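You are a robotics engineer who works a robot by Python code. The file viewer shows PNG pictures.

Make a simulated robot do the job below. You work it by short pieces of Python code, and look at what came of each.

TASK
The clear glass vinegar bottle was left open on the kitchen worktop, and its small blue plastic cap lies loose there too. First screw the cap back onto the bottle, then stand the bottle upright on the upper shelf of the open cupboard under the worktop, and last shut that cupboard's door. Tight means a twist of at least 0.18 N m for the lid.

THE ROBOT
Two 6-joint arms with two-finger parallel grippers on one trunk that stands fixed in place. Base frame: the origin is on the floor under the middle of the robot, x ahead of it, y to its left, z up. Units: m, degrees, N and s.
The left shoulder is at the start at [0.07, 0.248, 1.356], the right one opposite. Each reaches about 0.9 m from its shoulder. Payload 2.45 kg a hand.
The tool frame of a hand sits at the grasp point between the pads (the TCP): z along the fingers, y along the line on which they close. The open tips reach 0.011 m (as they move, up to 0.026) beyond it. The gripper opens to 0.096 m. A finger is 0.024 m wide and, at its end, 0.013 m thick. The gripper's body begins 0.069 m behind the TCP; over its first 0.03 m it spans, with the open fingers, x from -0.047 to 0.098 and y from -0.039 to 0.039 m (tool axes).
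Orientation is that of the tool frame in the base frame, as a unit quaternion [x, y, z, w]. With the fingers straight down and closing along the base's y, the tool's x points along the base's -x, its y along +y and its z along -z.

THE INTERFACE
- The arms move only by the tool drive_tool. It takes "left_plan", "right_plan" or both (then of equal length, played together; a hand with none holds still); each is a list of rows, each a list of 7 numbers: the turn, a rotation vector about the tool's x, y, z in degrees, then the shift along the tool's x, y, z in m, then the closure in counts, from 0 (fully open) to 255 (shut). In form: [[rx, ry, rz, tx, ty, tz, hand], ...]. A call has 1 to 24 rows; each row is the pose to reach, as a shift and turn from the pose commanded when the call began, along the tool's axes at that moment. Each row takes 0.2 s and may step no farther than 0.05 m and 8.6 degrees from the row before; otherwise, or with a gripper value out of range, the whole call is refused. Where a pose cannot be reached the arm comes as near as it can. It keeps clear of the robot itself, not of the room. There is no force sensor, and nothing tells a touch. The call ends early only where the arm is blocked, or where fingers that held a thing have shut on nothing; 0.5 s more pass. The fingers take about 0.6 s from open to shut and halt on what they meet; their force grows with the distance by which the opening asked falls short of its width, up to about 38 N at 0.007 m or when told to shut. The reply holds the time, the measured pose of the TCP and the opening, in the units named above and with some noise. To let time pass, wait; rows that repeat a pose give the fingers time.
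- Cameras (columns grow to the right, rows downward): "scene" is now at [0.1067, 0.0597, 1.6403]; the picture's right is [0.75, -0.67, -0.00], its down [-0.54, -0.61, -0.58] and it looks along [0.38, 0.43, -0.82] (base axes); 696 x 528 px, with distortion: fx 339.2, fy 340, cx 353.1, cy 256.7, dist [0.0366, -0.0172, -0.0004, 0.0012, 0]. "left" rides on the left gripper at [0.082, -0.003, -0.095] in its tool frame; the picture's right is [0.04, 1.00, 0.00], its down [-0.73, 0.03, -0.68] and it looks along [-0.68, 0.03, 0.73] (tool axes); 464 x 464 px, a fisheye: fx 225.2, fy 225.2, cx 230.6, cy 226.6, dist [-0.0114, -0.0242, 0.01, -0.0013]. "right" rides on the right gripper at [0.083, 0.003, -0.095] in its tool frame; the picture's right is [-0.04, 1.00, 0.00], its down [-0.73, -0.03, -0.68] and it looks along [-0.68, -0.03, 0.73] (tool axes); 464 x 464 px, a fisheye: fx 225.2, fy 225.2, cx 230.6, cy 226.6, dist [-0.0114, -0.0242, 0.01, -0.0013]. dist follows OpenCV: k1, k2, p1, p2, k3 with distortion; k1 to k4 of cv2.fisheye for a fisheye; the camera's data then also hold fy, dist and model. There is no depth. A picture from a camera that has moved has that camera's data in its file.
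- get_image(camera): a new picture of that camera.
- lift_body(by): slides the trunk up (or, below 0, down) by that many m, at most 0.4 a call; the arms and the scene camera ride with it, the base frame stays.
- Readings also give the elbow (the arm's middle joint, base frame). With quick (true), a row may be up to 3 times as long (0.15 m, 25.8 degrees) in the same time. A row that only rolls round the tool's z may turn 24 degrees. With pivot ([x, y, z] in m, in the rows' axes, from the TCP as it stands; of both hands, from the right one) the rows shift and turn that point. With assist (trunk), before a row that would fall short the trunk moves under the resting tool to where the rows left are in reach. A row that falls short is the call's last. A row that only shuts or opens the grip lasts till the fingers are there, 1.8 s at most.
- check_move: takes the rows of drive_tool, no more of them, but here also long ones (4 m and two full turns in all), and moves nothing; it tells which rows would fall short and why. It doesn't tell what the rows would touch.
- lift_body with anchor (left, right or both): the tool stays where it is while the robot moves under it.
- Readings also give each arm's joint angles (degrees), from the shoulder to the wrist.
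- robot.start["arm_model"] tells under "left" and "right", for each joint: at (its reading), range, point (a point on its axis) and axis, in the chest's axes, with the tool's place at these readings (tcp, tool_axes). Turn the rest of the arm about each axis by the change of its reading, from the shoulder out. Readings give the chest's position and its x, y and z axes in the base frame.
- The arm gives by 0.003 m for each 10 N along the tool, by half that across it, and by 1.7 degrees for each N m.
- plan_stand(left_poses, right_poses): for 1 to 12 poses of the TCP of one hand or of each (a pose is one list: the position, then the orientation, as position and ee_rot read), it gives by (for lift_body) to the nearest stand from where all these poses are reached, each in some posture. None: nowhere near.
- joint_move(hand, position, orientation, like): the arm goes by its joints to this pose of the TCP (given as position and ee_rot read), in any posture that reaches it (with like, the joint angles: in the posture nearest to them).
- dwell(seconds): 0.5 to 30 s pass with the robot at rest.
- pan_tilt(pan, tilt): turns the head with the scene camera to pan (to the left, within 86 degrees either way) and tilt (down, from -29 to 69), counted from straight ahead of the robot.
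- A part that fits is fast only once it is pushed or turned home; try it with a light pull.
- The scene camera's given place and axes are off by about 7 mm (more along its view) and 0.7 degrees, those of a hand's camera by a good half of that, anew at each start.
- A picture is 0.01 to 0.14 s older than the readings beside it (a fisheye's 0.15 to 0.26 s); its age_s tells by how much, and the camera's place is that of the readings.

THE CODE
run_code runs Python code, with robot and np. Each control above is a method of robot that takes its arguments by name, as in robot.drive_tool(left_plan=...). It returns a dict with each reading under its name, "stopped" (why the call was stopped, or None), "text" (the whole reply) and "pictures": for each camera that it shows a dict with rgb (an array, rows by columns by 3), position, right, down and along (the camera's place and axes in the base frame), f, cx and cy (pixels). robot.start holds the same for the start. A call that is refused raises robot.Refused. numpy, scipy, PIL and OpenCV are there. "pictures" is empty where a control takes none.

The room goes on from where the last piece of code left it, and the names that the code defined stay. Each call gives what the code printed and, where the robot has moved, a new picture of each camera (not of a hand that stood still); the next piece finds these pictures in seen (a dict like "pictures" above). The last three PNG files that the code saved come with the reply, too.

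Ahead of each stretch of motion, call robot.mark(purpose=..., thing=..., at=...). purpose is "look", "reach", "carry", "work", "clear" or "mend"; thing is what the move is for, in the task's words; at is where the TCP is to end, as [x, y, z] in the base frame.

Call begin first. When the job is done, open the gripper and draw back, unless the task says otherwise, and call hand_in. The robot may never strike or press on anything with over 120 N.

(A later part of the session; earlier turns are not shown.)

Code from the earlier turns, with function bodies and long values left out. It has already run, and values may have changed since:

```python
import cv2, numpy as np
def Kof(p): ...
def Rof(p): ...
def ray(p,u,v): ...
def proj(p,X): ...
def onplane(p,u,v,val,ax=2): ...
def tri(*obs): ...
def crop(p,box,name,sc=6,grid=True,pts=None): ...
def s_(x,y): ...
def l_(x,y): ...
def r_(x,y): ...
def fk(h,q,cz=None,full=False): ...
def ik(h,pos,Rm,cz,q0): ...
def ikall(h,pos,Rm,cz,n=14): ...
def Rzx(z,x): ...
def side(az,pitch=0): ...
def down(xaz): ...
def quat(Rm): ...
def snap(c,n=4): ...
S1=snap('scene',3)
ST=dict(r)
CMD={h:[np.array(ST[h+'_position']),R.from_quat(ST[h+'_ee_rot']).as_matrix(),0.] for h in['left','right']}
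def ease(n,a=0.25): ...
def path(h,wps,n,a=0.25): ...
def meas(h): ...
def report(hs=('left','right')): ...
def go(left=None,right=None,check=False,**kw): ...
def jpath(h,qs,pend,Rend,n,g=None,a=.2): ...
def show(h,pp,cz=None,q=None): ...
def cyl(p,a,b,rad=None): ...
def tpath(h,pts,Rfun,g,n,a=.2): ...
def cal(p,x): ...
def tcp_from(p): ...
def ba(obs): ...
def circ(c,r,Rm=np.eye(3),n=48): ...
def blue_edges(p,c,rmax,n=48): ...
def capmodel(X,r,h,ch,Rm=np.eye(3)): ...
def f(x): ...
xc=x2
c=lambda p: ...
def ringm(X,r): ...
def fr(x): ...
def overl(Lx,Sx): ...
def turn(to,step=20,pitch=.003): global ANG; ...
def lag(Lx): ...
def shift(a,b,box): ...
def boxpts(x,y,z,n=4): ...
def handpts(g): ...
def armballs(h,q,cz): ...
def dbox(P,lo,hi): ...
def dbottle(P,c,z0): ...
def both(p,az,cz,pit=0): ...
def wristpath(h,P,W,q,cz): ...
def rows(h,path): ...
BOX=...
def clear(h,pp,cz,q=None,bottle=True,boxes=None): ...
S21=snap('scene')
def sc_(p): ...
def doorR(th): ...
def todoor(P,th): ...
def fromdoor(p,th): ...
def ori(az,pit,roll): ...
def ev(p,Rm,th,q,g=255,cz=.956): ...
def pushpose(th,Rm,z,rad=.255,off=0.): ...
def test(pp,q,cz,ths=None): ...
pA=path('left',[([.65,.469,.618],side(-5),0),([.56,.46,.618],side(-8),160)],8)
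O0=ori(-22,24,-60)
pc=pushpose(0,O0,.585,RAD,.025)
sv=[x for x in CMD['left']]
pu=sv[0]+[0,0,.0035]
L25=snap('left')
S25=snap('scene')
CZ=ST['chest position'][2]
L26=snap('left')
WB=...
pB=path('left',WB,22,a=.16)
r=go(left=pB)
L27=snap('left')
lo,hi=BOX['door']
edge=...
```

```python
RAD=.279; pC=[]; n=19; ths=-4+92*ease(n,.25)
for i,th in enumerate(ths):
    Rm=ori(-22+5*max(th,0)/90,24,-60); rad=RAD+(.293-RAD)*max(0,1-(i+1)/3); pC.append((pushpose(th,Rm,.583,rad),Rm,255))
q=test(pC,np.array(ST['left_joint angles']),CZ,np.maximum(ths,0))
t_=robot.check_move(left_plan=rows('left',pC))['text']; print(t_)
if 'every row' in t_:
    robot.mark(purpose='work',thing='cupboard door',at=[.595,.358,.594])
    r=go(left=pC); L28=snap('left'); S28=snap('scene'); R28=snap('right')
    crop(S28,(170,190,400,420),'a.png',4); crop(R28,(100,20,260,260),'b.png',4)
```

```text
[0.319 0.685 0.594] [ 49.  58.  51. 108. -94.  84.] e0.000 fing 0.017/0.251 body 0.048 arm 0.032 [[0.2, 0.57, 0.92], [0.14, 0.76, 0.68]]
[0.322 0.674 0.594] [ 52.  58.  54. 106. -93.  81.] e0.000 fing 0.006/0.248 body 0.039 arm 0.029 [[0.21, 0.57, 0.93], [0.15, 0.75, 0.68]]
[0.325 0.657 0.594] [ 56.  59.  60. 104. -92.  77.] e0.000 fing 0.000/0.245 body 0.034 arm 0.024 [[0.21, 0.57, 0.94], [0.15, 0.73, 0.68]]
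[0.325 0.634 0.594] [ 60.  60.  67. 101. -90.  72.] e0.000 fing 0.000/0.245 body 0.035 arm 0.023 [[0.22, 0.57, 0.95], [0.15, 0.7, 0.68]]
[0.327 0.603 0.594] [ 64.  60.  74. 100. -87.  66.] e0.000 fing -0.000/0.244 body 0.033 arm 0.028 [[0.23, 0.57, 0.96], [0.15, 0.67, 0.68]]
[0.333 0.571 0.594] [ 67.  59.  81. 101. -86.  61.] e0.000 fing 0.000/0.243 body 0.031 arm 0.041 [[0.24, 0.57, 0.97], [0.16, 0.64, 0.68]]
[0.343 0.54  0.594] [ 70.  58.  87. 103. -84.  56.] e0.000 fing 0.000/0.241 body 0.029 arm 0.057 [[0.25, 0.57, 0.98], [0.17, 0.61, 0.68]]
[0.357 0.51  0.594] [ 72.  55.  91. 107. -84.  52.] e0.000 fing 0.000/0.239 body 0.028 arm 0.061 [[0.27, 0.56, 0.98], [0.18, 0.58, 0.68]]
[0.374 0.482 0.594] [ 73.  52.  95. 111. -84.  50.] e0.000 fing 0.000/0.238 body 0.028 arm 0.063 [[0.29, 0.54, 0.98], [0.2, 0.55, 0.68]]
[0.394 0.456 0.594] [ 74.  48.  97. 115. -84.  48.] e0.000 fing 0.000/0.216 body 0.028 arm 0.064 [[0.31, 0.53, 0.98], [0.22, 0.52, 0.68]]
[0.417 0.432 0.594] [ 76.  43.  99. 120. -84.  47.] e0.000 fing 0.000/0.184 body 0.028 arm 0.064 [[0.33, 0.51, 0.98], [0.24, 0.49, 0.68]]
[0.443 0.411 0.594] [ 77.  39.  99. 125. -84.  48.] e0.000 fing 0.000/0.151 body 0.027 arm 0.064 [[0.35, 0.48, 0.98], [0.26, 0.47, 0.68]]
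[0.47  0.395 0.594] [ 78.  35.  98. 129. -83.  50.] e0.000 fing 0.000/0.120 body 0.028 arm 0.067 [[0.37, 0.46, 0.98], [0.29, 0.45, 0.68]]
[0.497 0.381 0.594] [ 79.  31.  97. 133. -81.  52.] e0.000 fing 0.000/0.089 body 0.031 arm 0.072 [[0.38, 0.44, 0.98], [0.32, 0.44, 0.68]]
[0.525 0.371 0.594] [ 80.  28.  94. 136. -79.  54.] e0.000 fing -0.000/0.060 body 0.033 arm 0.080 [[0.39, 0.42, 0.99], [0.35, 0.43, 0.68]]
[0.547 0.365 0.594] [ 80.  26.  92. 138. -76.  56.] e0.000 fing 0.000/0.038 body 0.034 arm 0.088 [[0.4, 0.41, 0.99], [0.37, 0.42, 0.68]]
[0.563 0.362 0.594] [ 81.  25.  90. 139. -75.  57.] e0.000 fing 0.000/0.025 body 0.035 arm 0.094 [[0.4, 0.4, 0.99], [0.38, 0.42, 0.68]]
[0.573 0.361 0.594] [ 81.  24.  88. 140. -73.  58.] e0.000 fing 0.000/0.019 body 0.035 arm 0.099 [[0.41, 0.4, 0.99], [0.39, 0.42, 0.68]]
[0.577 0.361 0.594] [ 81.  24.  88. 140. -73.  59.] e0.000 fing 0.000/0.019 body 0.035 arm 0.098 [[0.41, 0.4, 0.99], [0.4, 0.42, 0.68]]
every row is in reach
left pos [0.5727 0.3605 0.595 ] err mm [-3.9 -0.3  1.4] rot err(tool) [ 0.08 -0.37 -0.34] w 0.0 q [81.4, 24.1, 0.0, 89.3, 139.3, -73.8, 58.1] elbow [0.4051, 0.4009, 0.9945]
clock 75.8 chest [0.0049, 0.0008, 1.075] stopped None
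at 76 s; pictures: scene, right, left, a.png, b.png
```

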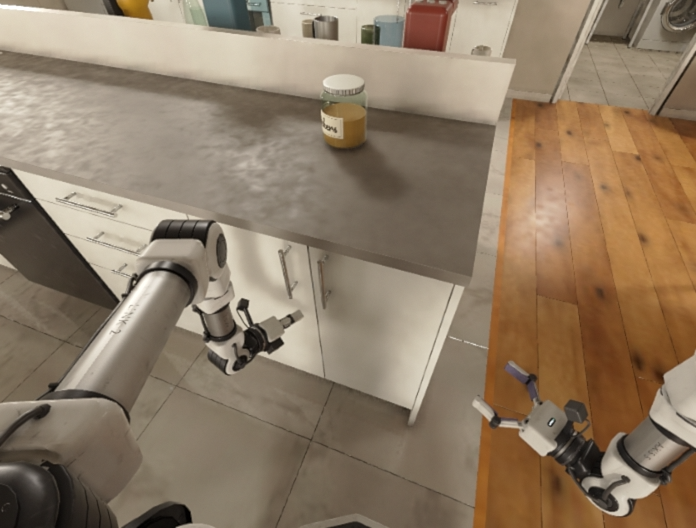

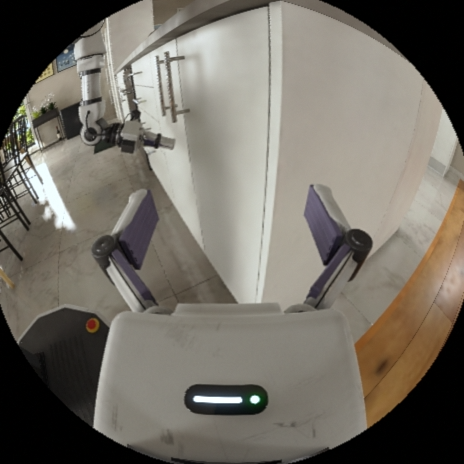

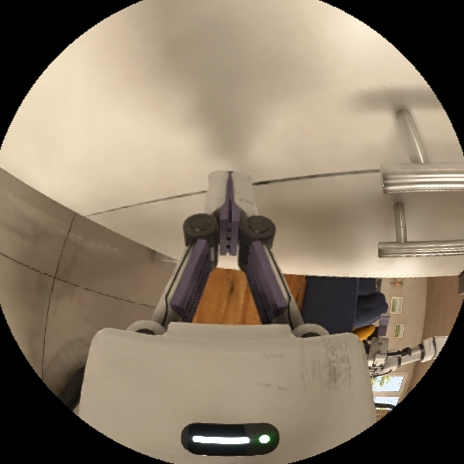

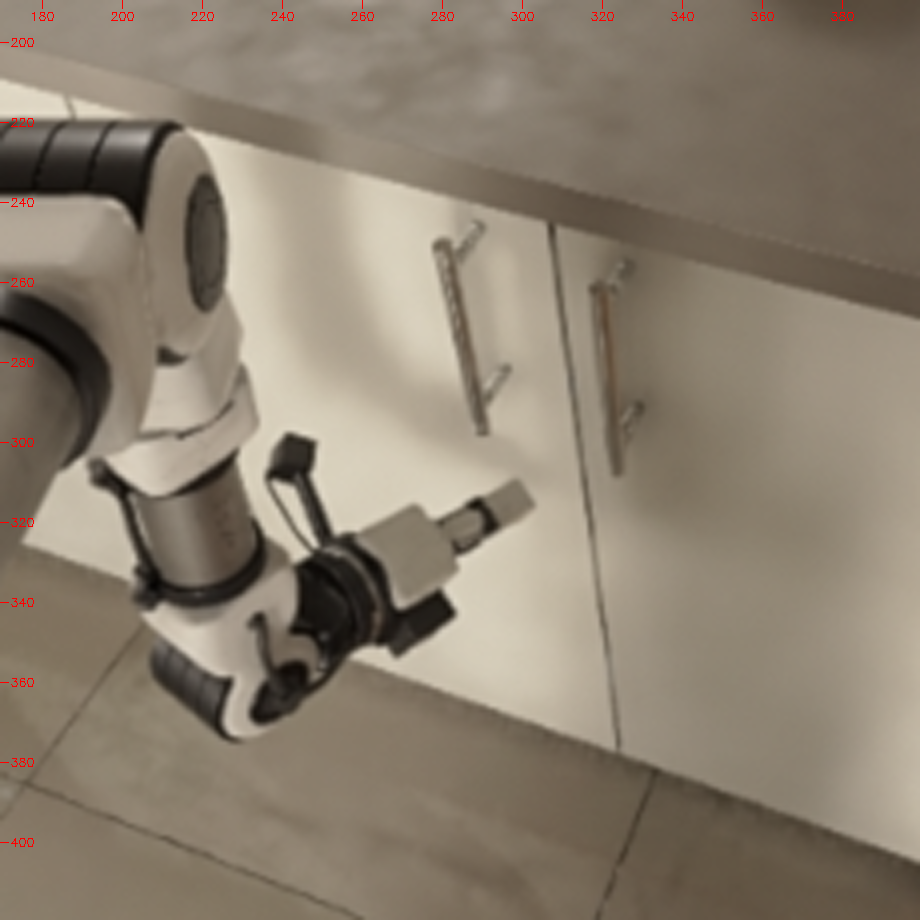

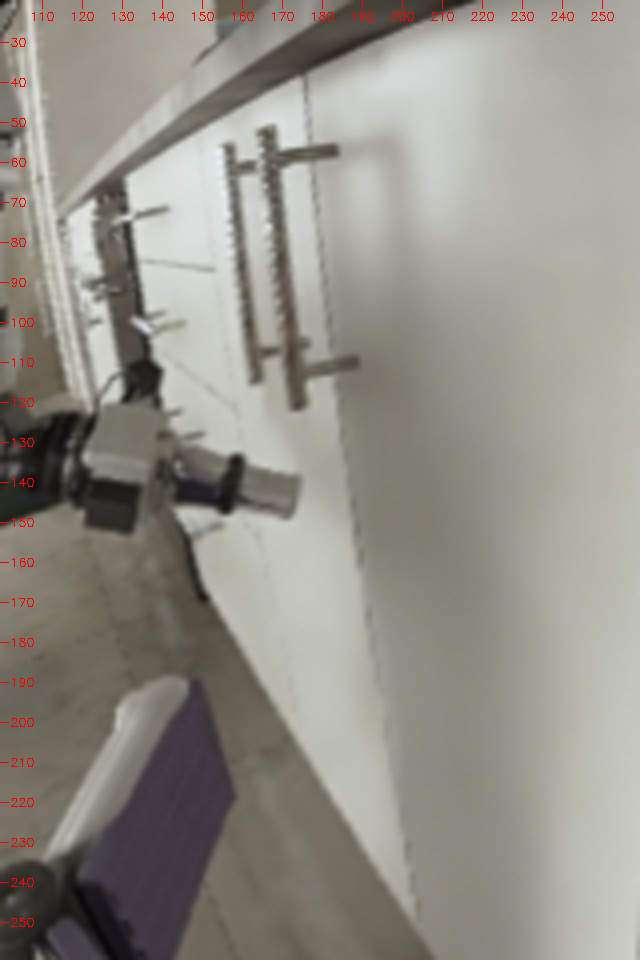

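```python
c28=cal(L28,xc)
print('left door post',tri((sc_(S28),296,281.75),(R28,176.5,105.25),(c28,402,113)))
print('right door post',tri((sc_(S28),329.5,291.25),(R28,188.75,109.75),(c28,398,205)))
print('left bar end',tri((sc_(S28),290.5,298),(R28,163.3,115.3),(c28,383,179)))
print('right bar end',tri((sc_(S28),324,308),(R28,174,122),(c28,379,249.5)))
print([onplane(S28,170+x/4-.5,190+y/4-.5,.155) for x,y in[(360,662),(615,751),(625,755),(915,859)]])
print('jar',tri((S1,344.5,179.5),(S21,343.5,23)),onplane(S28,344,82,1.053),onplane(S1,344.5,179.5,1.053))
crop(L28,(30,160,200,280),'a.png',6)
```

```text
left door post (array([0.6193, 0.3637, 0.6909]), [0.0015, 0.0019, 0.0011])
right door post (array([0.6193, 0.2691, 0.6919]), [0.0012, 0.0021, 0.0015])
left bar end (array([0.5802, 0.3626, 0.6723]), [0.0026, 0.0021, 0.0016])
right bar end (array([0.5813, 0.2689, 0.6721]), [0.0024, 0.0014, 0.0016])
[array([0.6088, 0.5915, 0.155 ]), array([0.612 , 0.3237, 0.155 ]), array([0.6117, 0.3136, 0.155 ]), array([0.6139, 0.0392, 0.155 ])]
jar (array([0.9689, 0.3626, 1.0588]), [0.0027, 0.0027]) [0.9823 0.3656 1.053 ] [0.9761 0.3684 1.053 ]
at 76 s; pictures: a.png
```

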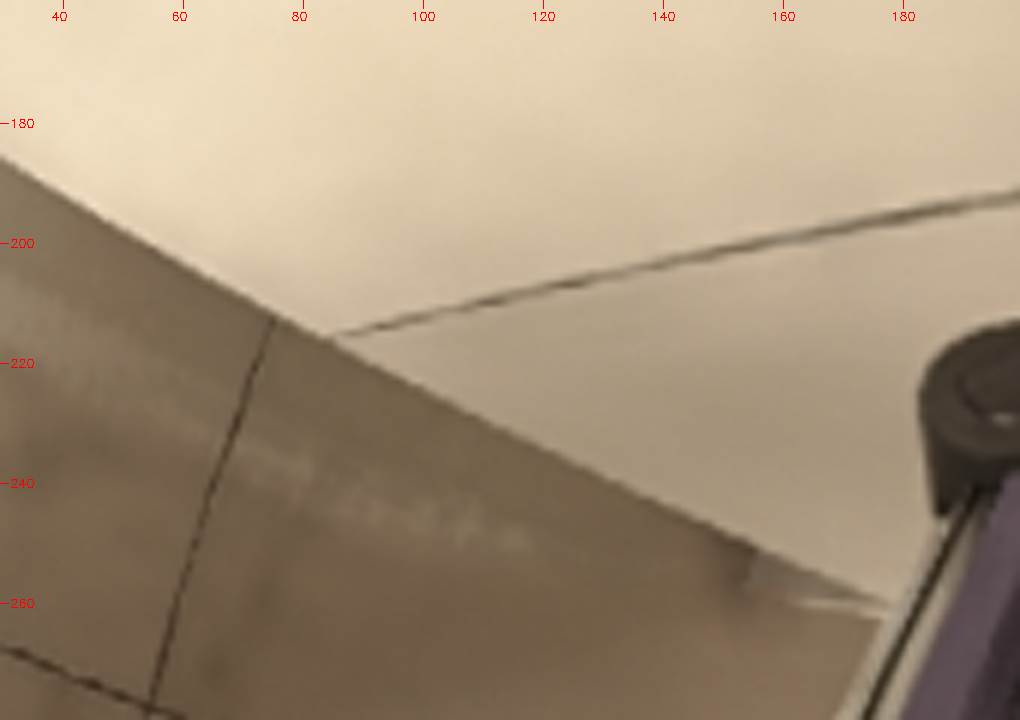

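```python
cl=CMD['left']; pe=cl[0]+[-.13,.02,.02]
pl=path('left',[(cl[0]+[-.04,.006,.006],None,230),(pe,None,0)],7); go(left=pl,check=True)
robot.mark(purpose='clear',thing='cupboard door',at=pe.round(3).tolist())
r=go(left=pl); S29=snap('scene'); print(shift(S28,S29,(272,245,300,300)),shift(S28,S29,(312,255,340,310)))
```

```text
every row is in reach
left pos [0.4431 0.3806 0.6149] err mm [-3.5 -0.2  1.3] rot err(tool) [ 0.24 -0.08 -0.25] w 0.096 q [80.3, 36.7, 0.0, 107.5, 129.4, -86.3, 43.3] elbow [0.3607, 0.4733, 0.9925]
clock 77.6 chest [0.0032, 0.0007, 1.0757] stopped None
[ 0.17 -0.15] [-0.18 -0.21]
at 78 s; pictures: scene, left
```

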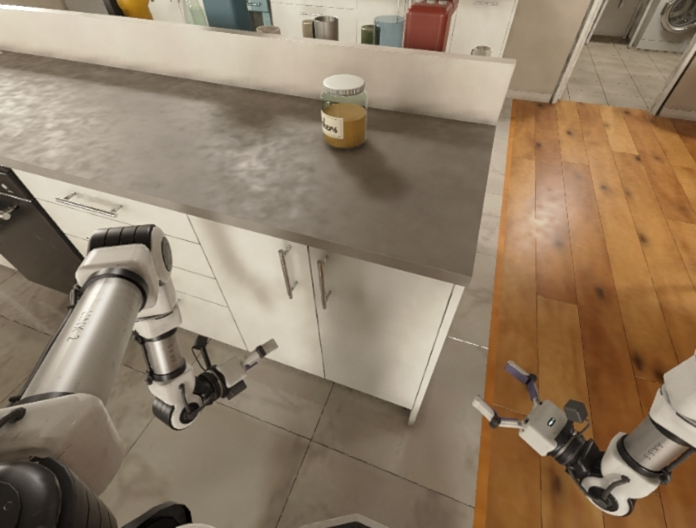

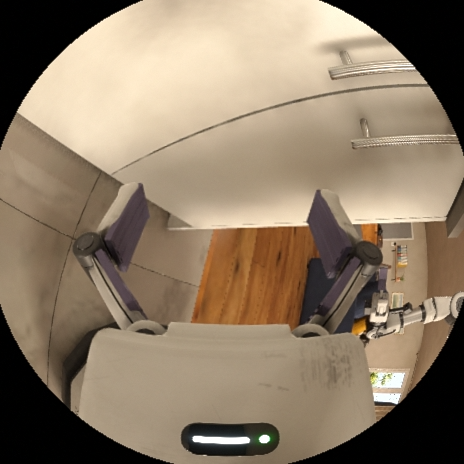

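Request:
hand_in()

```text
Handed in.
```

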